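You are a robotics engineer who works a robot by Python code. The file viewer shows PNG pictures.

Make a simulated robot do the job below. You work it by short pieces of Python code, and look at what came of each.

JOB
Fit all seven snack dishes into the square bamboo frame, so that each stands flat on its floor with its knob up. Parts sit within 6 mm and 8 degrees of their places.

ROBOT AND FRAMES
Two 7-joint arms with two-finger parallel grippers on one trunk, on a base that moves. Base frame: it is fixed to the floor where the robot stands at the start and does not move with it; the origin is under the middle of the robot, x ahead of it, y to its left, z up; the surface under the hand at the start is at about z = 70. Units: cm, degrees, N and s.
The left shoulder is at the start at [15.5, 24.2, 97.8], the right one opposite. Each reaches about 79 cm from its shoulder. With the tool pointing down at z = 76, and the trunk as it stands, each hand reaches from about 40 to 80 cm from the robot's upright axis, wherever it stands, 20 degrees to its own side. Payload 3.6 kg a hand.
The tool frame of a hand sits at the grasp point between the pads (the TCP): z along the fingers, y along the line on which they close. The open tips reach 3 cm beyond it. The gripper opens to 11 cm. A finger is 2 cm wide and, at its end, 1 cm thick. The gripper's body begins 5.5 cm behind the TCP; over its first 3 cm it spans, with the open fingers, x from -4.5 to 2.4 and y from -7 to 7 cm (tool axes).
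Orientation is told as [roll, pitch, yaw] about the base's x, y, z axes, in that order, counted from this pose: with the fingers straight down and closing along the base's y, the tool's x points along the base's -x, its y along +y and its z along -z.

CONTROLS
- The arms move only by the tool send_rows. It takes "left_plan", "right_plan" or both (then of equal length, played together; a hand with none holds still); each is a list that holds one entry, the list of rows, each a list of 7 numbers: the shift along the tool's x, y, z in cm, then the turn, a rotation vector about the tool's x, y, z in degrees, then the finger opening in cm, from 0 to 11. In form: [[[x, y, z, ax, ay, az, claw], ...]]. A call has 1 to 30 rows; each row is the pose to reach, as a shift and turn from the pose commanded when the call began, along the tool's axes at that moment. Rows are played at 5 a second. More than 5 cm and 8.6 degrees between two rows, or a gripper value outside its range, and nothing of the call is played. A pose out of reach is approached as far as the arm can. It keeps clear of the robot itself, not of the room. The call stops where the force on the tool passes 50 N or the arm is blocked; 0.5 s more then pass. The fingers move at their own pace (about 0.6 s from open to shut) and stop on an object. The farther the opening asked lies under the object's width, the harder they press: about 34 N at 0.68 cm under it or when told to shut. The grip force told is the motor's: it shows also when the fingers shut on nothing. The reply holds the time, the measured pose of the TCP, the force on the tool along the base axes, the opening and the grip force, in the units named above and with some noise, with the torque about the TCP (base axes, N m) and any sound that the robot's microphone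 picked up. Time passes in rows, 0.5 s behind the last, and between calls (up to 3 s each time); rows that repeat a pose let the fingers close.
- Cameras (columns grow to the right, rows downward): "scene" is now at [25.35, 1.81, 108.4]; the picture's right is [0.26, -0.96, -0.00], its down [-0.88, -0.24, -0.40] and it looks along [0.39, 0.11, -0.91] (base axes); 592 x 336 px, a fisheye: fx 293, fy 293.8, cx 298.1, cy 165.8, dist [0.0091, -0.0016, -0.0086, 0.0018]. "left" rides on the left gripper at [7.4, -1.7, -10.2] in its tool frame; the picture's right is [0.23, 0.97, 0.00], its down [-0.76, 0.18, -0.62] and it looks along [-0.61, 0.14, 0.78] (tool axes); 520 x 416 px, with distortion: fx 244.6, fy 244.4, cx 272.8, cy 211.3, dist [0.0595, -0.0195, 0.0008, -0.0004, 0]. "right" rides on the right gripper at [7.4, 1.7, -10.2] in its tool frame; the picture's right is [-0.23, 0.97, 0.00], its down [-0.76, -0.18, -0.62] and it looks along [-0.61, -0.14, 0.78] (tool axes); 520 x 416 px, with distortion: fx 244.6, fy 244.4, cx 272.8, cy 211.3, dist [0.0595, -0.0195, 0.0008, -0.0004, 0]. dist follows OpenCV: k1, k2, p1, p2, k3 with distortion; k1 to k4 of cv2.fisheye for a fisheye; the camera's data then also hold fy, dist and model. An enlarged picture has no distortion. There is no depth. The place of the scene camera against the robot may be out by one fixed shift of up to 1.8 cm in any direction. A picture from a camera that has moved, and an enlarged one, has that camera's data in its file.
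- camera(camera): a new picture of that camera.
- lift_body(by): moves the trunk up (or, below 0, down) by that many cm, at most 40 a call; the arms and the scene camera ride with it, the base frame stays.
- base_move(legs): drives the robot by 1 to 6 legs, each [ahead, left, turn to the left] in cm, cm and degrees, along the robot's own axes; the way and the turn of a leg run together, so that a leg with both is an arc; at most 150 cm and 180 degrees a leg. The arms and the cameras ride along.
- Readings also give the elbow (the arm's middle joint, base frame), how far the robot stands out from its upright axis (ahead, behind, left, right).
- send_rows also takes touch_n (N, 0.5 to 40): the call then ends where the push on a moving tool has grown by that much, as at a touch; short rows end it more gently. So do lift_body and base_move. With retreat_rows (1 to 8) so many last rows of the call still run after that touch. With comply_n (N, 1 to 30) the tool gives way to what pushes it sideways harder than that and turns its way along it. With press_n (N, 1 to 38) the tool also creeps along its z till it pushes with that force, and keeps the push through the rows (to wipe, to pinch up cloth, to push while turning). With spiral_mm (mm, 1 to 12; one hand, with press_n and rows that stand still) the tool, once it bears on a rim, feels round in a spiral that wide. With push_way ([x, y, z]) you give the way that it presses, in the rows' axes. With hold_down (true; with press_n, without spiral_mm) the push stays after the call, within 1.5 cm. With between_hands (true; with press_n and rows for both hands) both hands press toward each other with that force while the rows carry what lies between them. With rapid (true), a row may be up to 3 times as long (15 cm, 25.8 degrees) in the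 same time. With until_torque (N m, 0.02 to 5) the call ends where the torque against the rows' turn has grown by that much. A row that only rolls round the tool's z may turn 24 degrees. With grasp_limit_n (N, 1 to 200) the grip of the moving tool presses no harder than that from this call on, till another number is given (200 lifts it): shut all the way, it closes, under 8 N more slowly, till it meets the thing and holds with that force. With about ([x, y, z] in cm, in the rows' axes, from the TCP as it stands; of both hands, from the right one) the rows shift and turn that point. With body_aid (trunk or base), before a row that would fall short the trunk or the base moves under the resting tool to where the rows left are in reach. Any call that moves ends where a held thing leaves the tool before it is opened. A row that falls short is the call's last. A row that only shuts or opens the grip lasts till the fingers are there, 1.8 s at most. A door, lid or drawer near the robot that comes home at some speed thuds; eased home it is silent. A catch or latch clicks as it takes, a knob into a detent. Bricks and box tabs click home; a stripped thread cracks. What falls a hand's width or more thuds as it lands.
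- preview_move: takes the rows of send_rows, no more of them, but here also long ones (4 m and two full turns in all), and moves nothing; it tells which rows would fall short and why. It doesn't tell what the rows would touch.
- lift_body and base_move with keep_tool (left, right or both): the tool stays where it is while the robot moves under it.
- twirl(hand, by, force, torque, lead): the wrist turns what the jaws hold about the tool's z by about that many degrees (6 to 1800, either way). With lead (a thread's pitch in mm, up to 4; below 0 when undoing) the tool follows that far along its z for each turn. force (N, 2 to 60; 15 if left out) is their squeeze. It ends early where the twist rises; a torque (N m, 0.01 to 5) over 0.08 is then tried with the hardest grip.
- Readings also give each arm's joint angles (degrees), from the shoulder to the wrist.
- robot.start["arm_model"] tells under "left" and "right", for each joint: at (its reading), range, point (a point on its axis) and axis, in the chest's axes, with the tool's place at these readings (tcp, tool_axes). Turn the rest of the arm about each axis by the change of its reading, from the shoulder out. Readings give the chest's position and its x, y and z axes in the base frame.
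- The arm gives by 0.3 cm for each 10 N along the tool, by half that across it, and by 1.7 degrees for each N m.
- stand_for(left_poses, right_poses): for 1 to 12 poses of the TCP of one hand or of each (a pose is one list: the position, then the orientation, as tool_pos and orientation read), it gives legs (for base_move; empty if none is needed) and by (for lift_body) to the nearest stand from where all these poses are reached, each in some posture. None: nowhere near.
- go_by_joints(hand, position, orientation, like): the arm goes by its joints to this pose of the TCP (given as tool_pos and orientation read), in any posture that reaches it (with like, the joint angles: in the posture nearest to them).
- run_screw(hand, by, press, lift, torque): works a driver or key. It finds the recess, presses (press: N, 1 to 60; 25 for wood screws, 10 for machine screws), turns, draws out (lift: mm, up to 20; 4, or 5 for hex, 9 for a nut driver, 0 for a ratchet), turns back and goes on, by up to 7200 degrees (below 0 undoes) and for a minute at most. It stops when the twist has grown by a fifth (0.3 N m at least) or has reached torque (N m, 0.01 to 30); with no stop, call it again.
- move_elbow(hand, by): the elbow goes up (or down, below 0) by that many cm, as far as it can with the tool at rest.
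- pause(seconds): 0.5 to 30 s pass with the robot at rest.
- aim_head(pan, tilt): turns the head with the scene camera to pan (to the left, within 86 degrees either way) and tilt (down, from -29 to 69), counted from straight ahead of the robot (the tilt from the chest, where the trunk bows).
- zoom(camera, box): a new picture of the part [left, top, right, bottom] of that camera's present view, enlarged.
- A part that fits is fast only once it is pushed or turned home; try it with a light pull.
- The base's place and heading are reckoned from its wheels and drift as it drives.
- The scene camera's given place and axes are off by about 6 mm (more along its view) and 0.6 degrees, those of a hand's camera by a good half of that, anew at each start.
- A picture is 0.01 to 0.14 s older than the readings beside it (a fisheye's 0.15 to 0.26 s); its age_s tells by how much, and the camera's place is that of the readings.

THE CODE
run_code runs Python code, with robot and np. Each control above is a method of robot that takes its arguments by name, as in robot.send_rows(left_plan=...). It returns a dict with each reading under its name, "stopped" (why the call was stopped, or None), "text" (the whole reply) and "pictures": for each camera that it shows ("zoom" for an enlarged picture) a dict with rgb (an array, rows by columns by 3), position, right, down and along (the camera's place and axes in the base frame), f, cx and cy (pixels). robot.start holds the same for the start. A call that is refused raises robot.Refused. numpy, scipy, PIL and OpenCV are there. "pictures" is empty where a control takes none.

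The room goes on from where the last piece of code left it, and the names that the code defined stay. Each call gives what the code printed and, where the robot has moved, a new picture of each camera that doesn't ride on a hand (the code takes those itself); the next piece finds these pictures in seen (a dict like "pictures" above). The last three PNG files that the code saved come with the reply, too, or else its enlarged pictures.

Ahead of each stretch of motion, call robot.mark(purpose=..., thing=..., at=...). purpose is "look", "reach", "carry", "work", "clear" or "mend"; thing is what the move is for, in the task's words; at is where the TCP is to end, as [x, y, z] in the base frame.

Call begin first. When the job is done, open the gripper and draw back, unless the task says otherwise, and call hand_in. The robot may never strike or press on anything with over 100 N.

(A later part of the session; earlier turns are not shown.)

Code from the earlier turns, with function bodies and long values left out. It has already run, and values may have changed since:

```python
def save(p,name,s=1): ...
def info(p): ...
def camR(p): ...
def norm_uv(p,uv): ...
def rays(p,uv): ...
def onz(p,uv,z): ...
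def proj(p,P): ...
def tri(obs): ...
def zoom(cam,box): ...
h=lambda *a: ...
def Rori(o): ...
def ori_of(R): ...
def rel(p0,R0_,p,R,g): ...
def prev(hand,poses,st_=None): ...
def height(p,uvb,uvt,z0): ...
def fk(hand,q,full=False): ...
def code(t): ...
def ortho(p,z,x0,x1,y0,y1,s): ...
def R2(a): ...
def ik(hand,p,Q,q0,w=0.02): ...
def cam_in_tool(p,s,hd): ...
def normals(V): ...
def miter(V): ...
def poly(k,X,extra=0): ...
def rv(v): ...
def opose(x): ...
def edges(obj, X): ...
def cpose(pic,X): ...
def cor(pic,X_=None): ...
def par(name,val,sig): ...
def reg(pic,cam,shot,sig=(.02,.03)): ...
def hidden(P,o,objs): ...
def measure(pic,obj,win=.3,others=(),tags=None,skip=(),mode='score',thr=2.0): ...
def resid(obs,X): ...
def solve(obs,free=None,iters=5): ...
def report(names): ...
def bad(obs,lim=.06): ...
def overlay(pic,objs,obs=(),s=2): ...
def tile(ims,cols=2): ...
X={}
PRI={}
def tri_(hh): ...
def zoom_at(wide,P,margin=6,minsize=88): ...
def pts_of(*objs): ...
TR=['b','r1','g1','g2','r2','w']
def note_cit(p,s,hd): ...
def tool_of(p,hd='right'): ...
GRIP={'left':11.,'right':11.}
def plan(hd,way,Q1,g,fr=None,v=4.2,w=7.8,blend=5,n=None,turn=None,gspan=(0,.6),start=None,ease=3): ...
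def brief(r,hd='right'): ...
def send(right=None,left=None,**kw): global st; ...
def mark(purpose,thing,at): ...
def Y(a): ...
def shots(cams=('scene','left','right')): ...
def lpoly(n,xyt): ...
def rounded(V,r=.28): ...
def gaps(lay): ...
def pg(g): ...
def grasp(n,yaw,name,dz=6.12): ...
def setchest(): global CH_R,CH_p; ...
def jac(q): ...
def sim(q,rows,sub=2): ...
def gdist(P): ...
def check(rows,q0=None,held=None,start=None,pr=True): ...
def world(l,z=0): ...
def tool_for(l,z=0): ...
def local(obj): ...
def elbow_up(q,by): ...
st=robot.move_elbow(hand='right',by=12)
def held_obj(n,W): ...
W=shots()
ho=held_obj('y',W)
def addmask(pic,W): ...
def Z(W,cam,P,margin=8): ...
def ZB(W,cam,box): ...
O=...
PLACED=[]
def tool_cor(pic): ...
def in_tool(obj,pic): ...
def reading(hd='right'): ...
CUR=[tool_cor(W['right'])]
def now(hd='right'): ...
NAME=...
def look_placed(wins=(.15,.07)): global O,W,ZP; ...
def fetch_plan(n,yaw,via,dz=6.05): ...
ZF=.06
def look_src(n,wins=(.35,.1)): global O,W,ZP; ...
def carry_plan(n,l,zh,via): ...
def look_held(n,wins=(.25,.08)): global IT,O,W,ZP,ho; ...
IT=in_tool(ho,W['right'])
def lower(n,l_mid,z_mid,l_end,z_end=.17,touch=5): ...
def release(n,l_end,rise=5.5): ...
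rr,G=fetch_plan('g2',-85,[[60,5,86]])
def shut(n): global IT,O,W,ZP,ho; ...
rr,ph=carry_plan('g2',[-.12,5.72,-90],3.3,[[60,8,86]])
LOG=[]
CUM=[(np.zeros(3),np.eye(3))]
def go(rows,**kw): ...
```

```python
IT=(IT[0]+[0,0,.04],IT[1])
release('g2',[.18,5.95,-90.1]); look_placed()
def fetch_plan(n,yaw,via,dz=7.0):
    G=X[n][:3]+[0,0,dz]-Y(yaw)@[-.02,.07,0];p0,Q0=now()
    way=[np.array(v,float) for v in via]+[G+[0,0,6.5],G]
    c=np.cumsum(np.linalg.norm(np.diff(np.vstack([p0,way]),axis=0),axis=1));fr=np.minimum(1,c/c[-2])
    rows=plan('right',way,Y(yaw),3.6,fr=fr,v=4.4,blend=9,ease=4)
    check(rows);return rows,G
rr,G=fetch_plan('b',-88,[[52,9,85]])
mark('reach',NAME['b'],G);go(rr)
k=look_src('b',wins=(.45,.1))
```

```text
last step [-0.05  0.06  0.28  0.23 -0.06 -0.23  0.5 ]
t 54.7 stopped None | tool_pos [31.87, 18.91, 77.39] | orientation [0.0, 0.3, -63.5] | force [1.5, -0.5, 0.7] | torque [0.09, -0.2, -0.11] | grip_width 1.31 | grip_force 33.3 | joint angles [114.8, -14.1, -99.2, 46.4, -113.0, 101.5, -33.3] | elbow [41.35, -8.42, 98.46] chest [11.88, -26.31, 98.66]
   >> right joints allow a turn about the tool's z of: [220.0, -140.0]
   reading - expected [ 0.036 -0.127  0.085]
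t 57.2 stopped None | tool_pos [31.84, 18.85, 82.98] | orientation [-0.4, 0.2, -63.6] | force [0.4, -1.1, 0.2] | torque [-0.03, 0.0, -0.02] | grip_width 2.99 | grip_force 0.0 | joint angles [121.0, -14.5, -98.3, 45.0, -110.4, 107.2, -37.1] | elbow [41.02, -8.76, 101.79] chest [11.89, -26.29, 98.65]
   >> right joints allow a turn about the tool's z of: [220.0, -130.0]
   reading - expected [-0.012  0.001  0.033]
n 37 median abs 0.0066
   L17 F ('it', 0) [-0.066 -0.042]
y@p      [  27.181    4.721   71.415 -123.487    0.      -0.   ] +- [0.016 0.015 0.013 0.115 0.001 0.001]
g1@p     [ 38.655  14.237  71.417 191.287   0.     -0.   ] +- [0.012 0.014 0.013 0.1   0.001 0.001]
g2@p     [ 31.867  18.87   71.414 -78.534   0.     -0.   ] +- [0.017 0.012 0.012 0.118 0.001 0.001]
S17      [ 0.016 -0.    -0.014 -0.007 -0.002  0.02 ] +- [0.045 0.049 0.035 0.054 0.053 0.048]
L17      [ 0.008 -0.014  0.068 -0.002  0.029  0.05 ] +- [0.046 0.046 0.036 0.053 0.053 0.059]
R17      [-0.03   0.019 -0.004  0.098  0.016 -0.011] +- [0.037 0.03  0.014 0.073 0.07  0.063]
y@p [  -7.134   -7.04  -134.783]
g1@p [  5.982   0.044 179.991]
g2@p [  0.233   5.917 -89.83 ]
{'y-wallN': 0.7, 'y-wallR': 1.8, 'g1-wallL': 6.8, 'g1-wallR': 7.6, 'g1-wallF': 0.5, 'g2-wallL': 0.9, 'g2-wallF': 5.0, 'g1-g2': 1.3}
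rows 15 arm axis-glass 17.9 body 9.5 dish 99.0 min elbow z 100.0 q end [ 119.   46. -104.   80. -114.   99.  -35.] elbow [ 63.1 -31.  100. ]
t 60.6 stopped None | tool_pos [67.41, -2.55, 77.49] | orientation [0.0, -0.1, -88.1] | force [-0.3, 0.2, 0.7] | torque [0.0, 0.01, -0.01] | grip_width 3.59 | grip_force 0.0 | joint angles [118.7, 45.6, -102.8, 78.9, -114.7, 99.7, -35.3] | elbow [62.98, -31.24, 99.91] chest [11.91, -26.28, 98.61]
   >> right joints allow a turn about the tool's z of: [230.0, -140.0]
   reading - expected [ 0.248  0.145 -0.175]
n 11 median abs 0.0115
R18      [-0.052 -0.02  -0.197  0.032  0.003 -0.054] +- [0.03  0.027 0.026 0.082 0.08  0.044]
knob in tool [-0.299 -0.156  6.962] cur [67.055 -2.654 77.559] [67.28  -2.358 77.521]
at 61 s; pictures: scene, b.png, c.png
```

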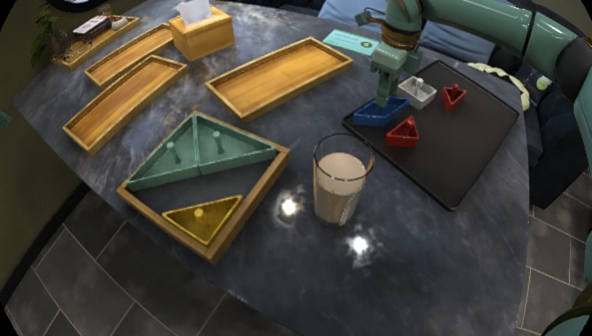

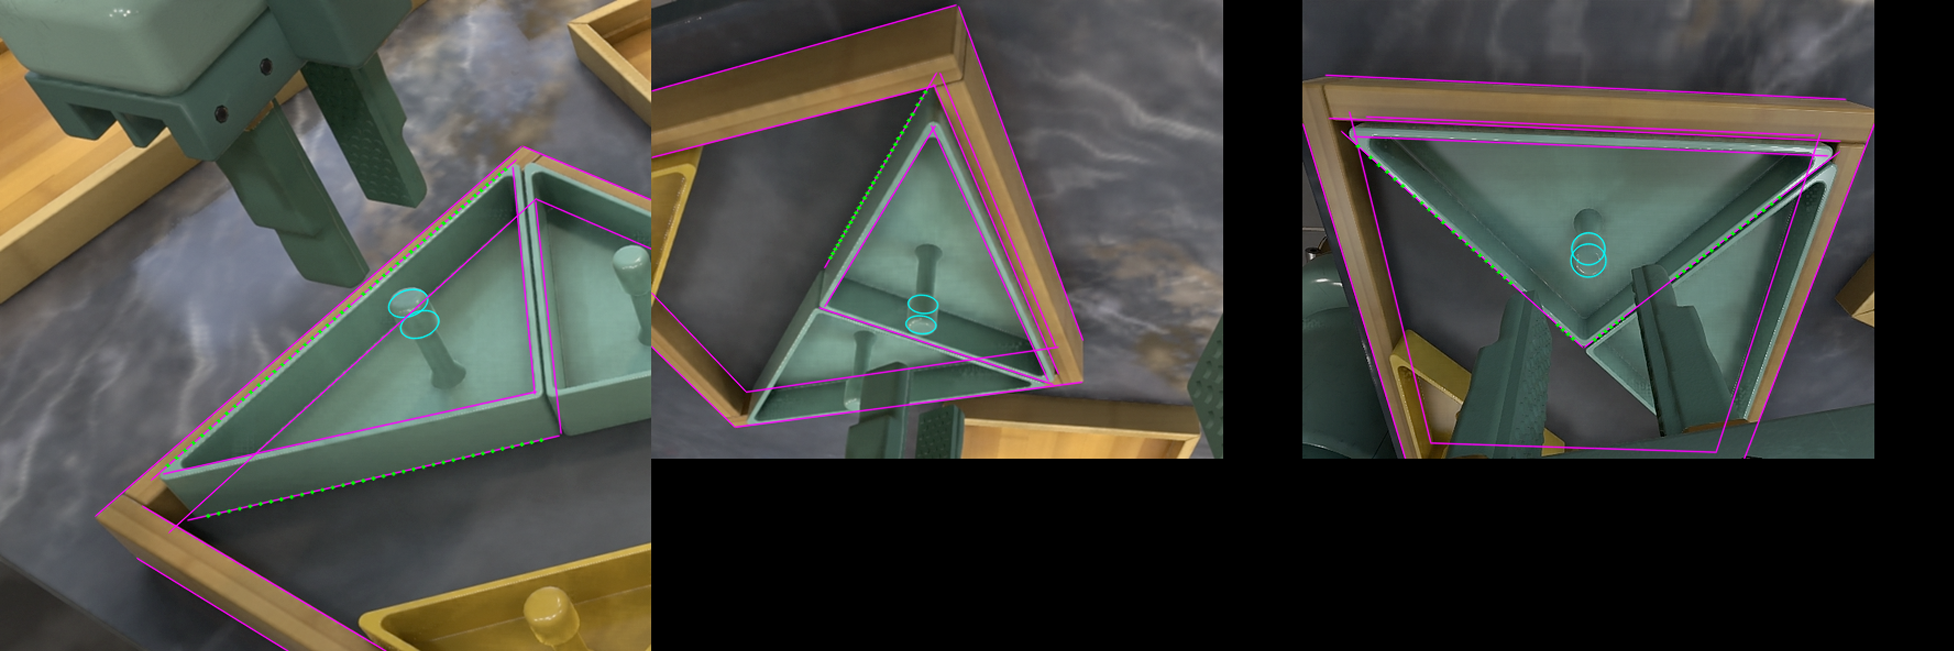

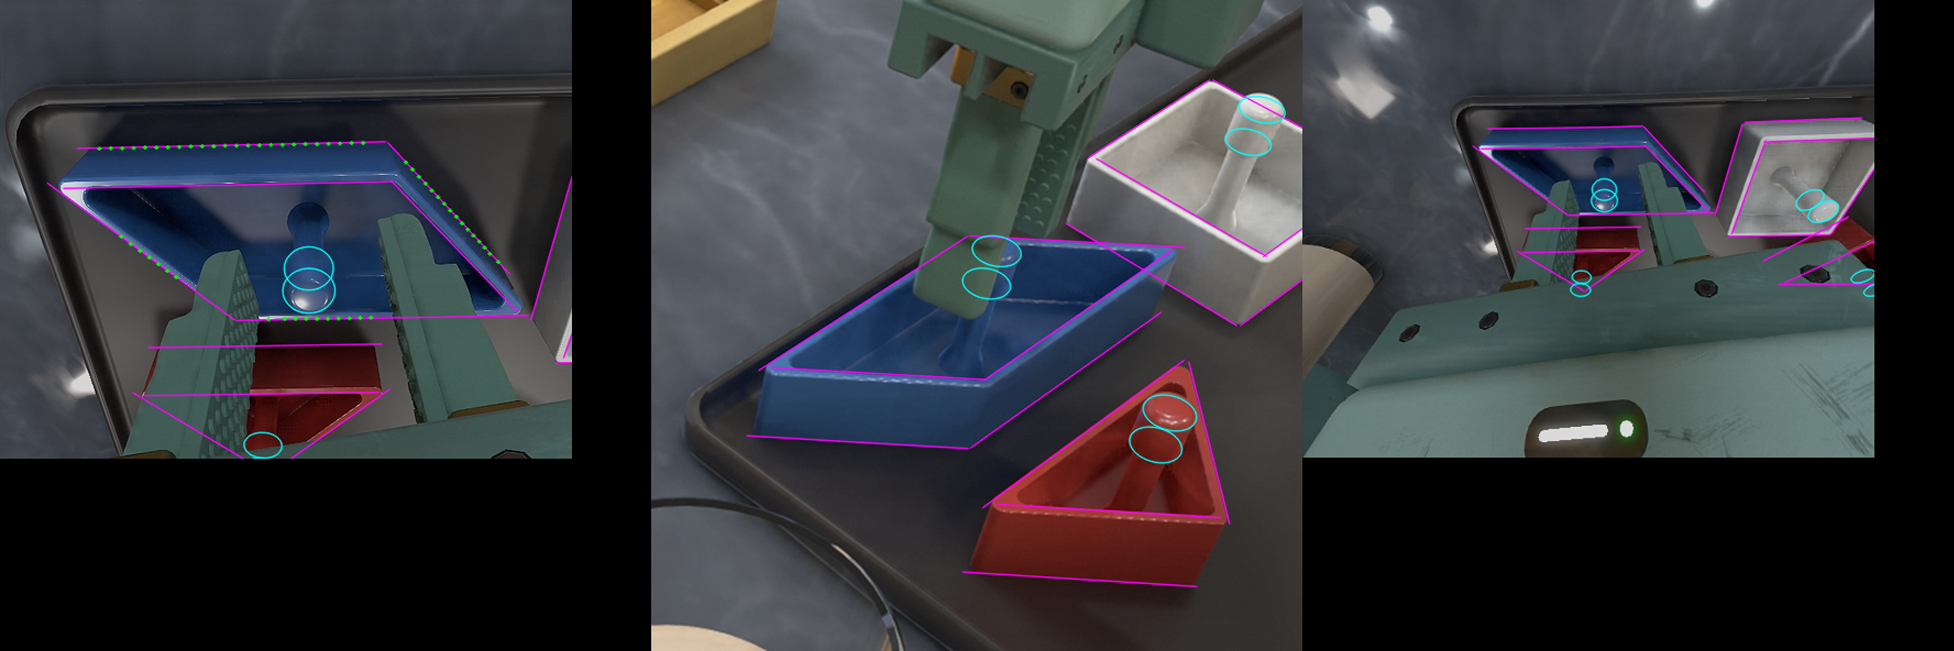

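```python
ZF=.07
def shut(n):
    global W,ho,O,IT,ZP
    k=in_tool(n,W['right'])[0];CUR[0]=tool_cor(W['right']);d=k-[-.02,.06,6.05];print('centre by',d);assert np.linalg.norm(d[:2])<.8 and -.2<d[2]<1.7
    mark('reach',NAME[n],CUR[0][0]+CUR[0][1]@d)
    go([[float(x*f) for x in d]+[0,0,0,g] for f,g in ((.3,3.2),(.75,2.8),(1,2.3),(1,1.8),(1,1.3),(1,.5),(1,.5))])
    assert 1.1<st['right_grip_width']<1.5
    IT=in_tool(n,W['right']);IT=(IT[0]-d,IT[1])
    W=shots();ho=held_obj(n,W);R_=Z(W,'right',pts_of(ho),20)
    PRI[ho][1][:]=[.3,.3,.05,3,.15,.15]
    for win in (.2,.08):
        O=measure(R_,ho,win,[m for m in TR if m!=n]);solve(O,[ho],iters=3)
    bad(O,.045);print('before',IT[0],np.degrees(np.arctan2(IT[1][1,0],-IT[1][0,0])));IT=in_tool(ho,W['right']);print('after',IT[0],np.degrees(np.arctan2(IT[1][1,0],-IT[1][0,0])))
def trial(**kw):
    l={m.split('@')[0]:local(m) for m in PLACED};l.update(kw);pg({k:v for k,v in gaps(l).items() if set(k)&set(kw)})
trial(b=[2.61,-7.55,0],r1=[-7.98,5.38,0],w=[-5.08,.29,45],r2=[.05,-2.8,90]);trial(b=[2.45,-7.38,0])
shut('b')
rr,ph=carry_plan('b',[2.45,-7.38,0],3.6,[[52,10,85.5]])
mark('carry',NAME['b'],ph);go(rr);look_held('b')
```

```text
{'b-wallR': 1.0, 'b-wallF': 5.8, 'r1-wallL': 2.7, 'r1-wallN': 1.0, 'w-wallN': 2.4, 'y-b': 2.3, 'y-w': 3.6, 'y-r2': 8.2, 'g1-b': 2.8, 'g1-w': 7.4, 'g1-r2': 1.7, 'g2-r1': 1.3, 'g2-w': 2.5, 'g2-r2': 4.4, 'b-r2': 3.4, 'r1-w': 2.2, 'w-r2': 3.8}
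{'b-wallR': 2.7, 'b-wallF': 7.4, 'y-b': 2.3, 'g1-b': 2.7}
centre by [-0.279 -0.216  0.912]
t 62.7 stopped None | tool_pos [67.04, -2.89, 76.65] | orientation [0.3, 0.1, -88.1] | force [0.7, -1.5, 0.5] | torque [0.01, 0.01, 0.01] | grip_width 1.29 | grip_force 33.0 | joint angles [117.8, 46.3, -102.7, 80.5, -115.2, 98.5, -33.8] | elbow [62.89, -31.07, 99.44] chest [11.92, -26.28, 98.6]
   >> left_mean force: [-0.08, 0.02, 0.15]
   >> right_mean force: [0.35, -0.19, 0.34]
   >> right joints allow a turn about the tool's z of: [230.0, -140.0]
   reading - expected [-0.023 -0.082  0.118]
n 4 median abs 0.0149
before [-0.013  0.061  6.046] 78.25504493328962
after [-0.013  0.072  6.173] 78.27972579996876
rows 16 arm axis-glass 17.2 body 7.5 dish 8.6 min elbow z 99.8 q end [ 120.   14.  -95.   95. -116.  104.  -11.] elbow [ 54.5 -16.4 101.7]
[36.575  6.254 81.117] [ -0.019  -0.05  -66.984] every row is in reach
t 66.2 stopped None | tool_pos [36.46, 6.09, 80.97] | orientation [0.4, -0.2, -66.9] | force [0.0, 0.2, -1.8] | torque [0.02, 0.03, -0.01] | grip_width 1.29 | grip_force 32.3 | joint angles [120.3, 14.4, -95.7, 95.2, -115.5, 103.8, -10.7] | elbow [54.21, -16.55, 101.75] chest [11.91, -26.26, 98.6]
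   >> right joints allow a turn about the tool's z of: [210.0, -160.0]
   reading - expected [-0.195 -0.227 -0.165]
n 38 median abs 0.0062
   L20 F ('it', 0) [-0.085 -0.049]
   L20 y@p ('ot', 0) [0.233 0.018]
   L20 b@20 ('ob', 2) [ 0.058 -0.052]
   R20 b@20 ('ob', 1) [-0.083 -0.11 ]
b@20     [36.375  6.15  74.891 10.808  0.025 -0.111] +- [0.018 0.013 0.015 0.104 0.336 0.18 ]
S20      [ 0.037  0.018 -0.019 -0.001 -0.009  0.035] +- [0.045 0.049 0.037 0.057 0.055 0.046]
L20      [ 0.008 -0.018  0.059  0.004  0.057  0.02 ] +- [0.046 0.046 0.033 0.054 0.055 0.054]
R20      [-0.072 -0.011 -0.036  0.024  0.021 -0.017] +- [0.029 0.025 0.016 0.078 0.071 0.05 ]
edges on held ['s-ot1', 's-ob2', 's-ob3', 'l-ot0', 'l-ob1', 'l-ob2', 'r-ot2', 'r-ot3', 'r-ob0', 'r-ob1']
local [ 2.162 -7.439 -0.488] height 3.547 in tool [0.082 0.049 6.08 ] 77.67
{'b-wallR': 1.6, 'y-b': -0.1, 'g1-b': 5.2}
at 66 s; pictures: scene, a.png
```

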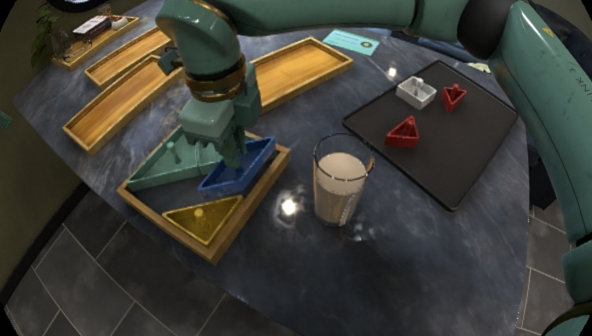

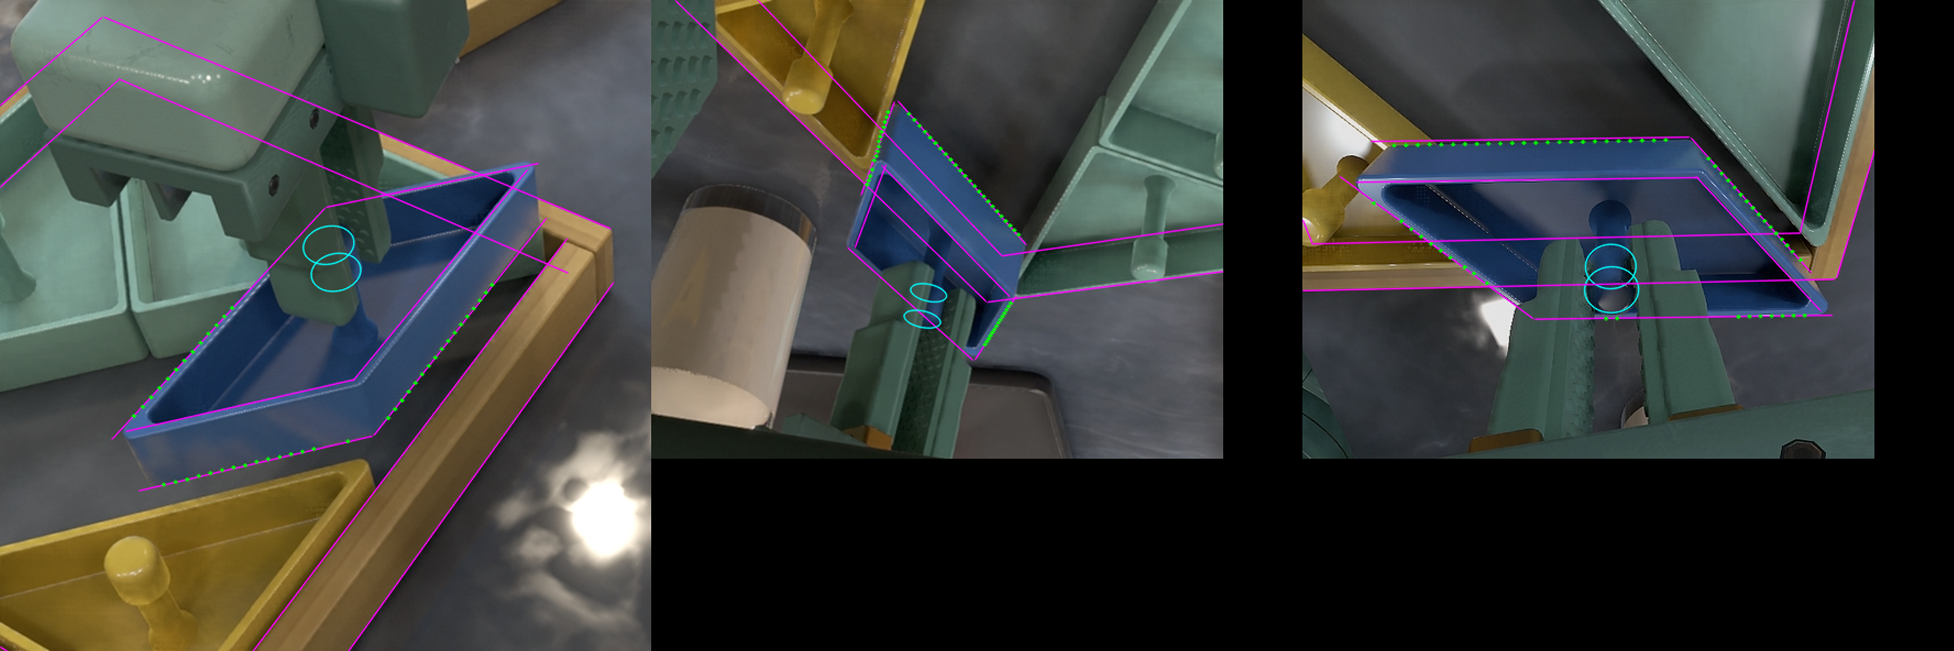

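```python
OF=[o for o,e in zip(O,resid(O,X)) if o['obj']!=ho and abs(e).max()<.045]
shs=[W[c]['shot'] for c in W]
X[ho][:]=PRI[ho][0]
for win in (.25,.1):
    Oh=sum([measure(p,ho,win,['F']+PLACED) for p in ZP[:3]],[]);solve(OF+Oh,[ho]+shs)
    for o,e in zip(Oh,resid(Oh,X)): print(o['pic']['shot'],o['key'],e,len(o['raw']))
    print(X[ho],local(ho),in_tool(ho,W['right'])[0])
save(tile([overlay(p,[],Oh,2) for p in (ZP[2],ZP[1])],1),'a.png')
```

```text
S20 ('ot', 0) [0.043 0.051] 20
S20 ('ot', 1) [0.007 0.001] 26
S20 ('ob', 2) [-0.025 -0.006] 28
S20 ('ob', 3) [0.019 0.012] 32
L20 ('ot', 0) [-0.03  -0.042] 28
L20 ('ob', 1) [0.041 0.005] 46
L20 ('ob', 2) [ 0.042 -0.059] 33
R20 ('ot', 2) [ 0.004 -0.013] 25
R20 ('ot', 3) [-0.006 -0.014] 17
R20 ('ob', 0) [-0.021 -0.033] 33
R20 ('ob', 1) [-0.078 -0.096] 47
[36.393  6.155 74.922 11.031 -0.221 -0.445] [ 2.181 -7.438 -0.265] [0.079 0.067 6.05 ]
S20 ('ot', 0) [0.052 0.058] 18
S20 ('ot', 1) [0.007 0.   ] 26
S20 ('ob', 2) [-0.025 -0.004] 33
S20 ('ob', 3) [0.018 0.008] 33
L20 ('ot', 0) [-0.028 -0.037] 27
L20 ('ob', 1) [0.04  0.003] 47
L20 ('ob', 2) [ 0.038 -0.061] 33
R20 ('ot', 2) [ 0.001 -0.01 ] 20
R20 ('ot', 3) [-0.006 -0.014] 16
R20 ('ob', 0) [-0.017 -0.03 ] 33
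R20 ('ob', 1) [-0.08  -0.098] 46
[36.388  6.154 74.92  11.017 -0.213 -0.428] [ 2.176 -7.437 -0.279] [0.081 0.062 6.052]
at 66 s; pictures: a.png
```

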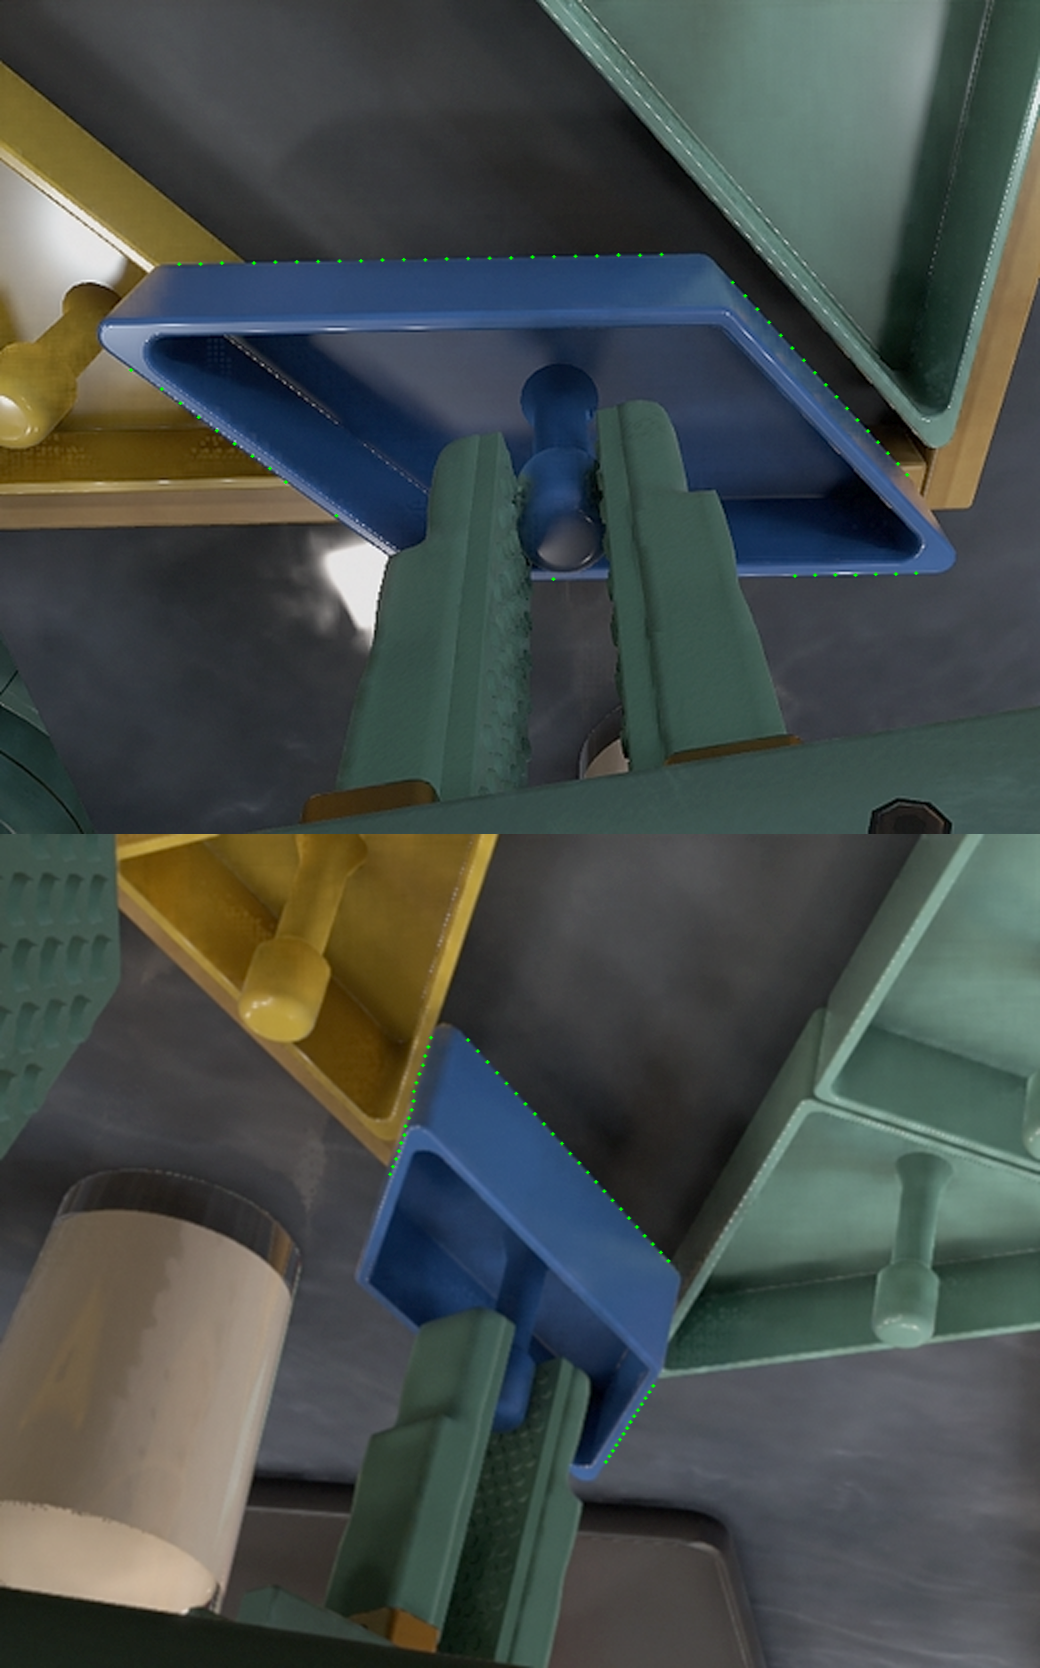

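```python
IT=in_tool(ho,W['right']);CUR[0]=tool_cor(W['right'])
def lower(n,way,touch=5):
    P=[tool_for(l,z) for l,z in way]
    rr=plan('right',[p for p,_ in P],P[-1][1],GRIP['right'],fr=[1]*len(P),v=.48,blend=.25,ease=2)
    mark('carry',NAME[n],P[-1][0]); go(rr,touch_n=touch)
lower('b',[([2.47,-7.38,0],3.05),([2.49,-7.41,0],1.5),([2.61,-7.53,0],.2)])
look_held('b')
```

```text
t 69.1 stopped stopped in row 10 (right hand): the force on the tool changed by as much as was asked; the commanded pose now lies on the row's line, as far along as the tool got | tool_pos [37.03, 6.0, 77.87] | orientation [-0.2, 0.8, -66.8] | force [-1.0, 3.2, -2.2] | torque [0.19, 0.05, 0.03] | grip_width 1.29 | grip_force 32.9 | joint angles [116.6, 15.8, -96.8, 95.7, -117.3, 100.1, -9.6] | elbow [55.1, -17.07, 99.63] chest [11.91, -26.25, 98.6]
   >> right joints allow a turn about the tool's z of: [210.0, -160.0]
   >> stopped in row 10 (right hand): the force on the tool changed by as much as was asked; the commanded pose now lies on the row's line, as far along as the tool got
   reading - expected [ 0.241 -0.045  0.265]
Traceback (most recent call last):
  File "code42", line 7, in <module>
    lower('b',[([2.47,-7.38,0],3.05),([2.49,-7.41,0],1.5),([2.61,-7.53,0],.2)])
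    ~~~~~^^^^^^^^^^^^^^^^^^^^^^^^^^^^^^^^^^^^^^^^^^^^^^^^^^^^^^^^^^^^^^^^^^^^^^
  File "code42", line 6, in lower
    mark('carry',NAME[n],P[-1][0]); go(rr,touch_n=touch)
                                    ~~^^^^^^^^^^^^^^^^^^
  File "code38", line 8, in go
    if st['stopped'] or np.linalg.norm(m[0]-CUR[0][0])>1: CUR[0]=m; raise RuntimeError('stopped/short: '+str(st['stopped']))
                                                                    ^^^^^^^^^^^^^^^^^^^^^^^^^^^^^^^^^^^^^^^^^^^^^^^^^^^^^^^^
RuntimeError: stopped/short: stopped in row 10 (right hand): the force on the tool changed by as much as was asked; the commanded pose now lies on the row's line, as far along as the tool got
at 69 s; pictures: scene
```

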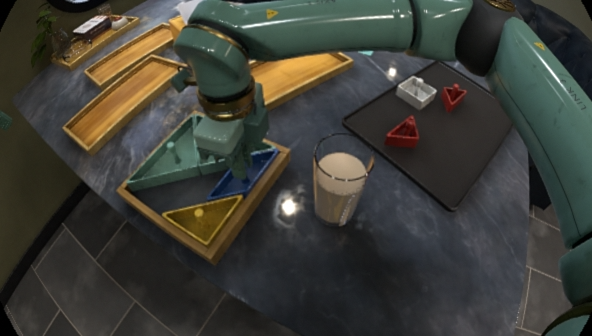

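```python
LOG.clear();CUM[0]=(np.zeros(3),np.eye(3))
look_held('b')
save(tile([ZP[0]['rgb'],ZP[2]['rgb']],2),'b.png',1.6)
```

```text
n 38 median abs 0.0066
   L21 F ('it', 0) [-0.071 -0.041]
   L21 b@21 ('ob', 2) [-0.127 -0.122]
b@21     [37.025  6.083 71.7   11.547  0.511  0.369] +- [0.024 0.013 0.013 0.098 0.363 0.186]
S21      [-0.015  0.001  0.017  0.013  0.003 -0.034] +- [0.045 0.047 0.035 0.054 0.054 0.043]
L21      [ 0.006 -0.008  0.059  0.016  0.038  0.05 ] +- [0.046 0.045 0.033 0.053 0.053 0.054]
R21      [-0.059 -0.015 -0.045  0.061 -0.011  0.071] +- [0.026 0.022 0.015 0.075 0.07  0.041]
edges on held ['s-ot0', 's-ot1', 'l-ot0', 'l-ob1', 'l-ob2', 'r-ot2', 'r-ot3', 'r-ob1']
local [ 2.787 -7.632  0.251] height 0.356 in tool [-0.041  0.096  6.178] 78.36
{'b-wallR': 0.1, 'b-wallF': 3.9, 'y-b': 2.8, 'g1-b': 1.8}
at 69 s; pictures: a.png, b.png
```

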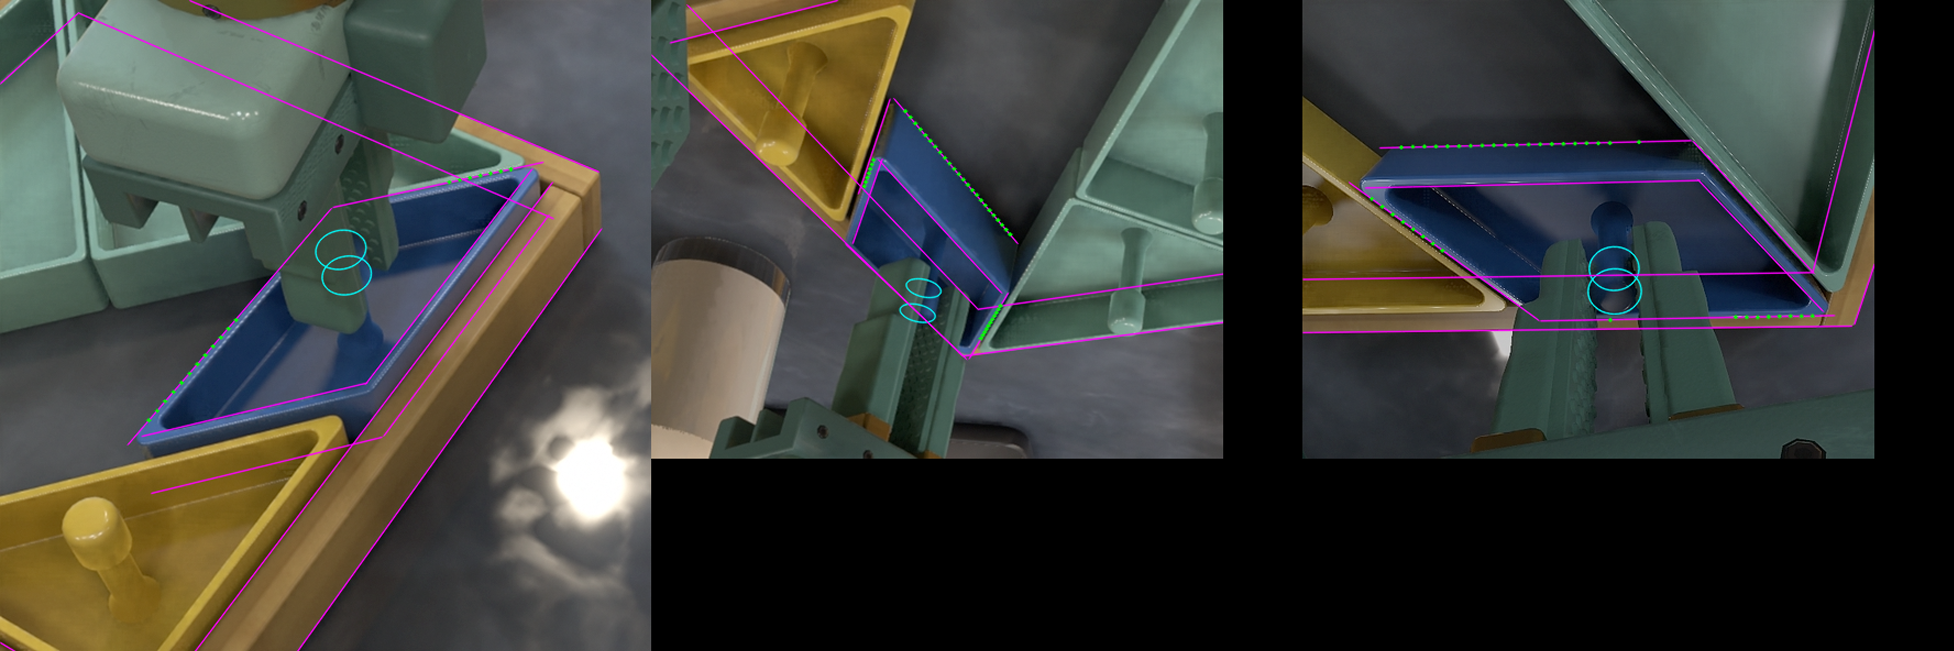

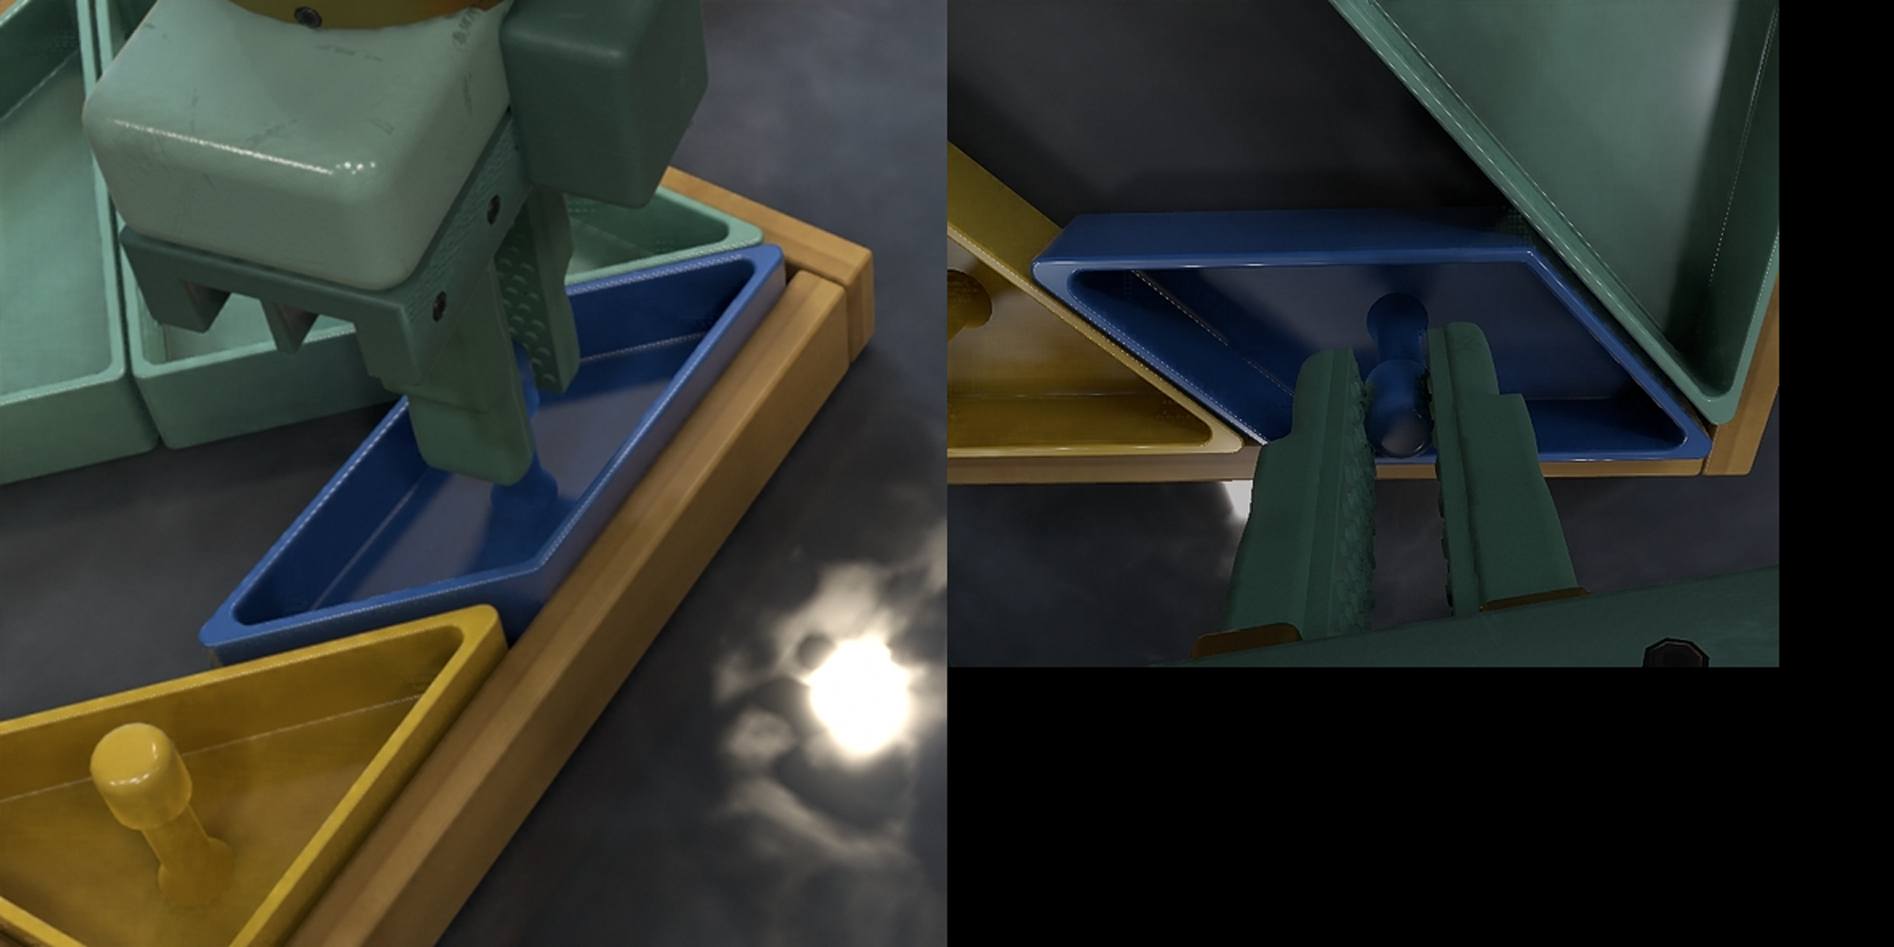

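```python
release('b',[2.72,-7.53,0.1]); look_placed()
rr,G=fetch_plan('r1',-135,[[53,8,85.5]])
mark('reach',NAME['r1'],G);go(rr)
k=look_src('r1',wins=(.45,.1))
```

```text
last step [ 0.18 -0.06  0.31 -0.14 -0.61  0.15  0.5 ]
t 69.8 stopped None | tool_pos [36.81, 6.03, 77.63] | orientation [0.1, -0.1, -66.9] | force [1.0, 0.6, 0.3] | torque [0.05, -0.01, -0.02] | grip_width 1.29 | grip_force 32.7 | joint angles [116.7, 14.8, -97.4, 94.9, -117.4, 100.6, -9.8] | elbow [54.6, -16.78, 99.87] chest [11.9, -26.27, 98.61]
   >> right joints allow a turn about the tool's z of: [210.0, -160.0]
   reading - expected [ 0.057 -0.114 -0.056]
t 72.4 stopped None | tool_pos [36.62, 6.03, 83.12] | orientation [0.0, -0.2, -66.9] | force [-0.8, -0.1, -0.2] | torque [0.01, -0.02, -0.03] | grip_width 3.02 | grip_force 0.0 | joint angles [122.8, 14.7, -95.0, 94.3, -113.3, 105.5, -12.8] | elbow [54.42, -16.33, 103.09] chest [11.9, -26.28, 98.61]
   >> right joints allow a turn about the tool's z of: [210.0, -160.0]
   reading - expected [-0.092 -0.165 -0.03 ]
n 42 median abs 0.0062
   L22 F ('it', 0) [-0.064 -0.04 ]
   L22 b@p ('ob', 2) [0.103 0.103]
   R22 b@p ('ob', 0) [-0.128 -0.113]
y@p      [  27.194    4.713   71.417 -123.492    0.      -0.   ] +- [0.014 0.012 0.012 0.108 0.001 0.001]
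g1@p     [ 38.651  14.242  71.423 191.306   0.     -0.   ] +- [0.012 0.012 0.014 0.09  0.001 0.001]
g2@p     [ 31.851  18.877  71.422 -78.52    0.     -0.   ] +- [0.023 0.02  0.018 0.148 0.001 0.001]
b@p      [36.897  6.057 71.403 11.42  -0.    -0.   ] +- [0.016 0.009 0.011 0.093 0.001 0.001]
S22      [ 0.007 -0.003  0.002  0.012 -0.003 -0.037] +- [0.045 0.05  0.035 0.058 0.054 0.043]
L22      [ 0.013 -0.015  0.065  0.003  0.021  0.051] +- [0.046 0.045 0.035 0.052 0.052 0.058]
R22      [-0.056 -0.01  -0.124  0.072  0.003 -0.017] +- [0.035 0.029 0.021 0.079 0.075 0.053]
y@p [  -7.123   -7.051 -134.788]
g1@p [   5.98    0.05 -179.99]
g2@p [  0.219   5.928 -89.816]
b@p [ 2.655 -7.633  0.124]
{'y-wallN': 0.9, 'y-wallR': 1.7, 'g1-wallL': 6.7, 'g1-wallR': 7.7, 'g1-wallF': 0.5, 'g2-wallL': 0.8, 'g2-wallF': 5.1, 'b-wallR': 0.2, 'b-wallF': 5.3, 'y-b': 2.0, 'g1-g2': 1.4, 'g1-b': 3.0}
rows 14 arm axis-glass 19.1 body 8.1 dish 99.0 min elbow z 99.1 q end [ 118.   60.  -99.  101. -120.  103.   19.] elbow [ 64.1 -38.4  99.1]
t 75.6 stopped None | tool_pos [64.28, -9.65, 77.56] | orientation [0.0, 0.1, -135.0] | force [-0.4, 0.5, 0.8] | torque [0.0, 0.03, -0.03] | grip_width 3.61 | grip_force 0.1 | joint angles [117.6, 59.5, -99.1, 100.7, -120.3, 102.7, 18.6] | elbow [64.16, -38.61, 98.88] chest [11.92, -26.28, 98.61]
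   >> right joints allow a turn about the tool's z of: [160.0, -190.0]
   reading - expected [0.193 0.054 0.06 ]
n 2 median abs 0.0027
R23      [-0.142 -0.025  0.007  0.013 -0.073 -0.034] +- [0.029 0.047 0.062 0.092 0.093 0.097]
knob in tool [-0.252  0.121  7.036] cur [64.033 -9.557 77.577] [64.158 -9.36  77.614]
at 76 s; pictures: scene, b.png, c.png
```

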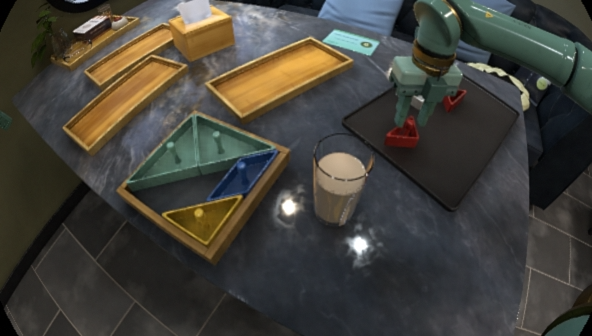

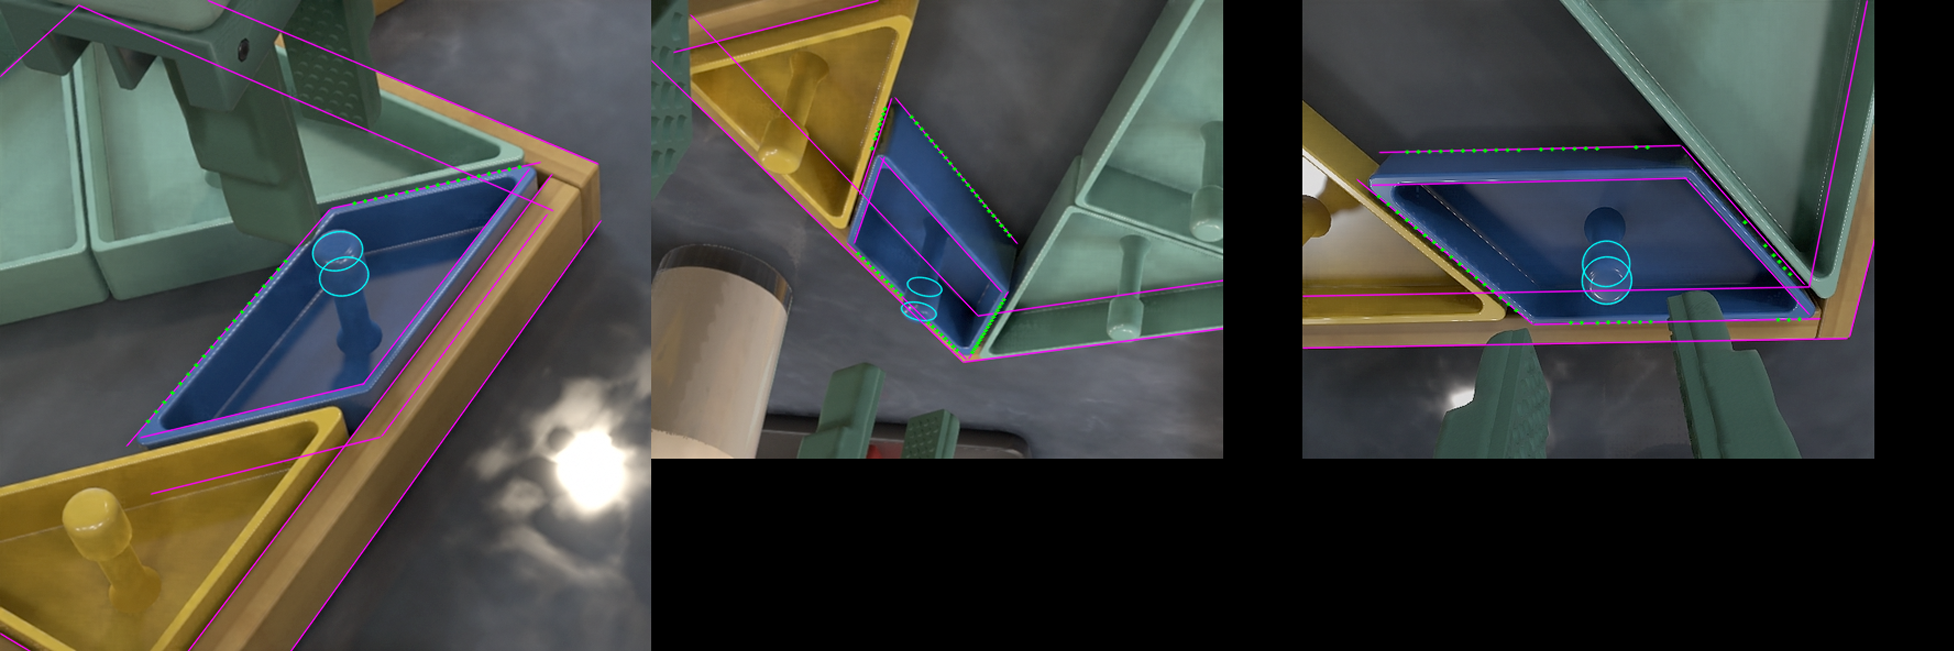

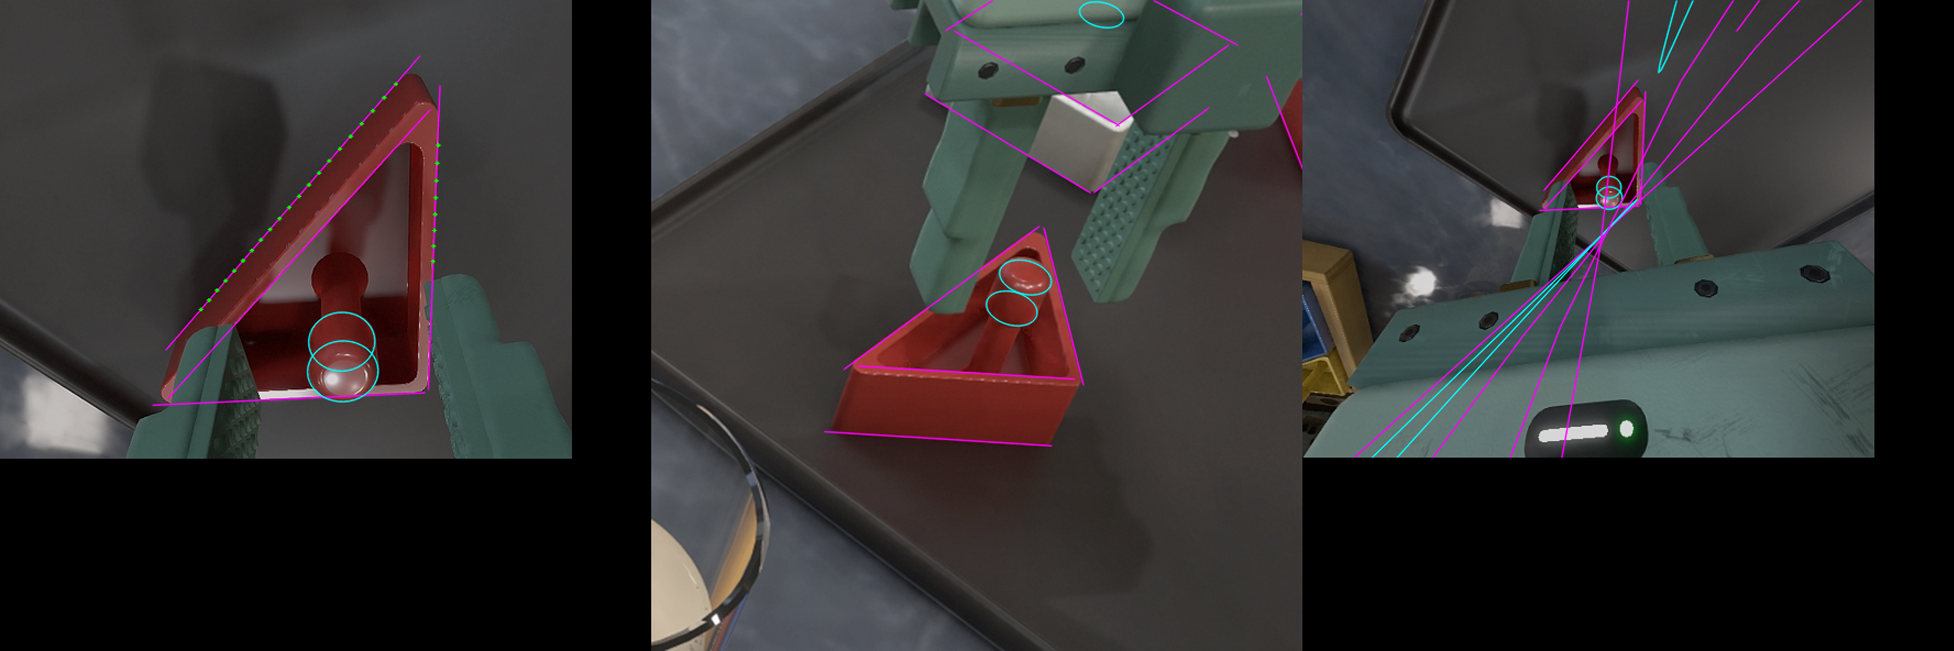

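```python
trial(r1=[-7.78,4.85,0])
shut('r1')
rr,ph=carry_plan('r1',[-7.78,4.85,0],3.6,[[54,9,86]])
mark('carry',NAME['r1'],ph);go(rr);look_held('r1')
```

```text
{'r1-wallL': 8.0, 'r1-wallN': 3.0, 'g2-r1': 3.6}
centre by [-0.232  0.061  0.986]
t 77.7 stopped None | tool_pos [64.01, -9.68, 76.59] | orientation [0.2, -0.2, -135.1] | force [0.2, 0.0, -1.5] | torque [0.03, -0.01, 0.02] | grip_width 1.25 | grip_force 30.4 | joint angles [116.2, 59.7, -99.1, 100.9, -120.6, 101.5, 19.3] | elbow [63.91, -38.63, 98.73] chest [11.92, -26.29, 98.6]
   >> left_mean force: [-0.02, 0.17, 0.03]
   >> right_mean force: [-0.32, 0.09, 0.24]
   >> right joints allow a turn about the tool's z of: [160.0, -190.0]
   reading - expected [-0.039  0.066 -0.12 ]
n 2 median abs 0.002
before [-0.015  0.055  6.053] 35.158273461748905
after [-0.045  0.062  6.053] 35.02192248922115
rows 21 arm axis-glass 17.8 body 9.6 dish 10.4 min elbow z 98.9 q end [ 121.  -17.  -99.   57. -109.  103.  -61.] elbow [ 39.6  -8.3 101.7]
[24.156 16.214 80.997] [  0.004   0.037 -23.726] every row is in reach
t 82.2 stopped None | tool_pos [24.11, 15.85, 80.95] | orientation [-0.3, 0.1, -23.9] | force [-0.2, 1.4, -0.5] | torque [0.01, -0.02, -0.02] | grip_width 1.25 | grip_force 31.1 | joint angles [121.4, -17.0, -99.2, 57.4, -107.9, 102.4, -60.1] | elbow [39.72, -8.46, 101.85] chest [11.9, -26.26, 98.6]
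   >> right joints allow a turn about the tool's z of: [250.0, -110.0]
   reading - expected [ 0.072 -0.191 -0.019]
n 41 median abs 0.0129
   L25 F ('it', 0) [-0.077 -0.053]
   L25 b@p ('ob', 2) [0.11  0.106]
   S25 r1@25 ('ob', 2) [-0.055 -0.052]
   R25 r1@25 ('ob', 1) [-0.046 -0.036]
r1@25    [24.048 16.073 75.003 11.291 -0.391 -0.155] +- [0.015 0.022 0.024 0.26  0.313 0.366]
S25      [ 0.009  0.015  0.002  0.036 -0.005 -0.056] +- [0.043 0.046 0.034 0.053 0.05  0.041]
L25      [ 0.061  0.023  0.058  0.032 -0.015  0.031] +- [0.042 0.045 0.032 0.052 0.051 0.055]
R25      [-0.138 -0.089 -0.067  0.017  0.091  0.093] +- [0.024 0.035 0.018 0.082 0.059 0.051]
edges on held ['s-ob1', 's-ob2', 'l-ot0', 'l-ot2', 'l-ob1', 'r-ot0', 'r-ob1']
local [-7.983  4.706 -0.005] height 3.66 in tool [0.035 0.089 5.97 ] 35.17
{'r1-wallN': 0.9, 'y-r1': 8.9, 'g2-r1': 6.0}
at 82 s; pictures: scene, a.png
```

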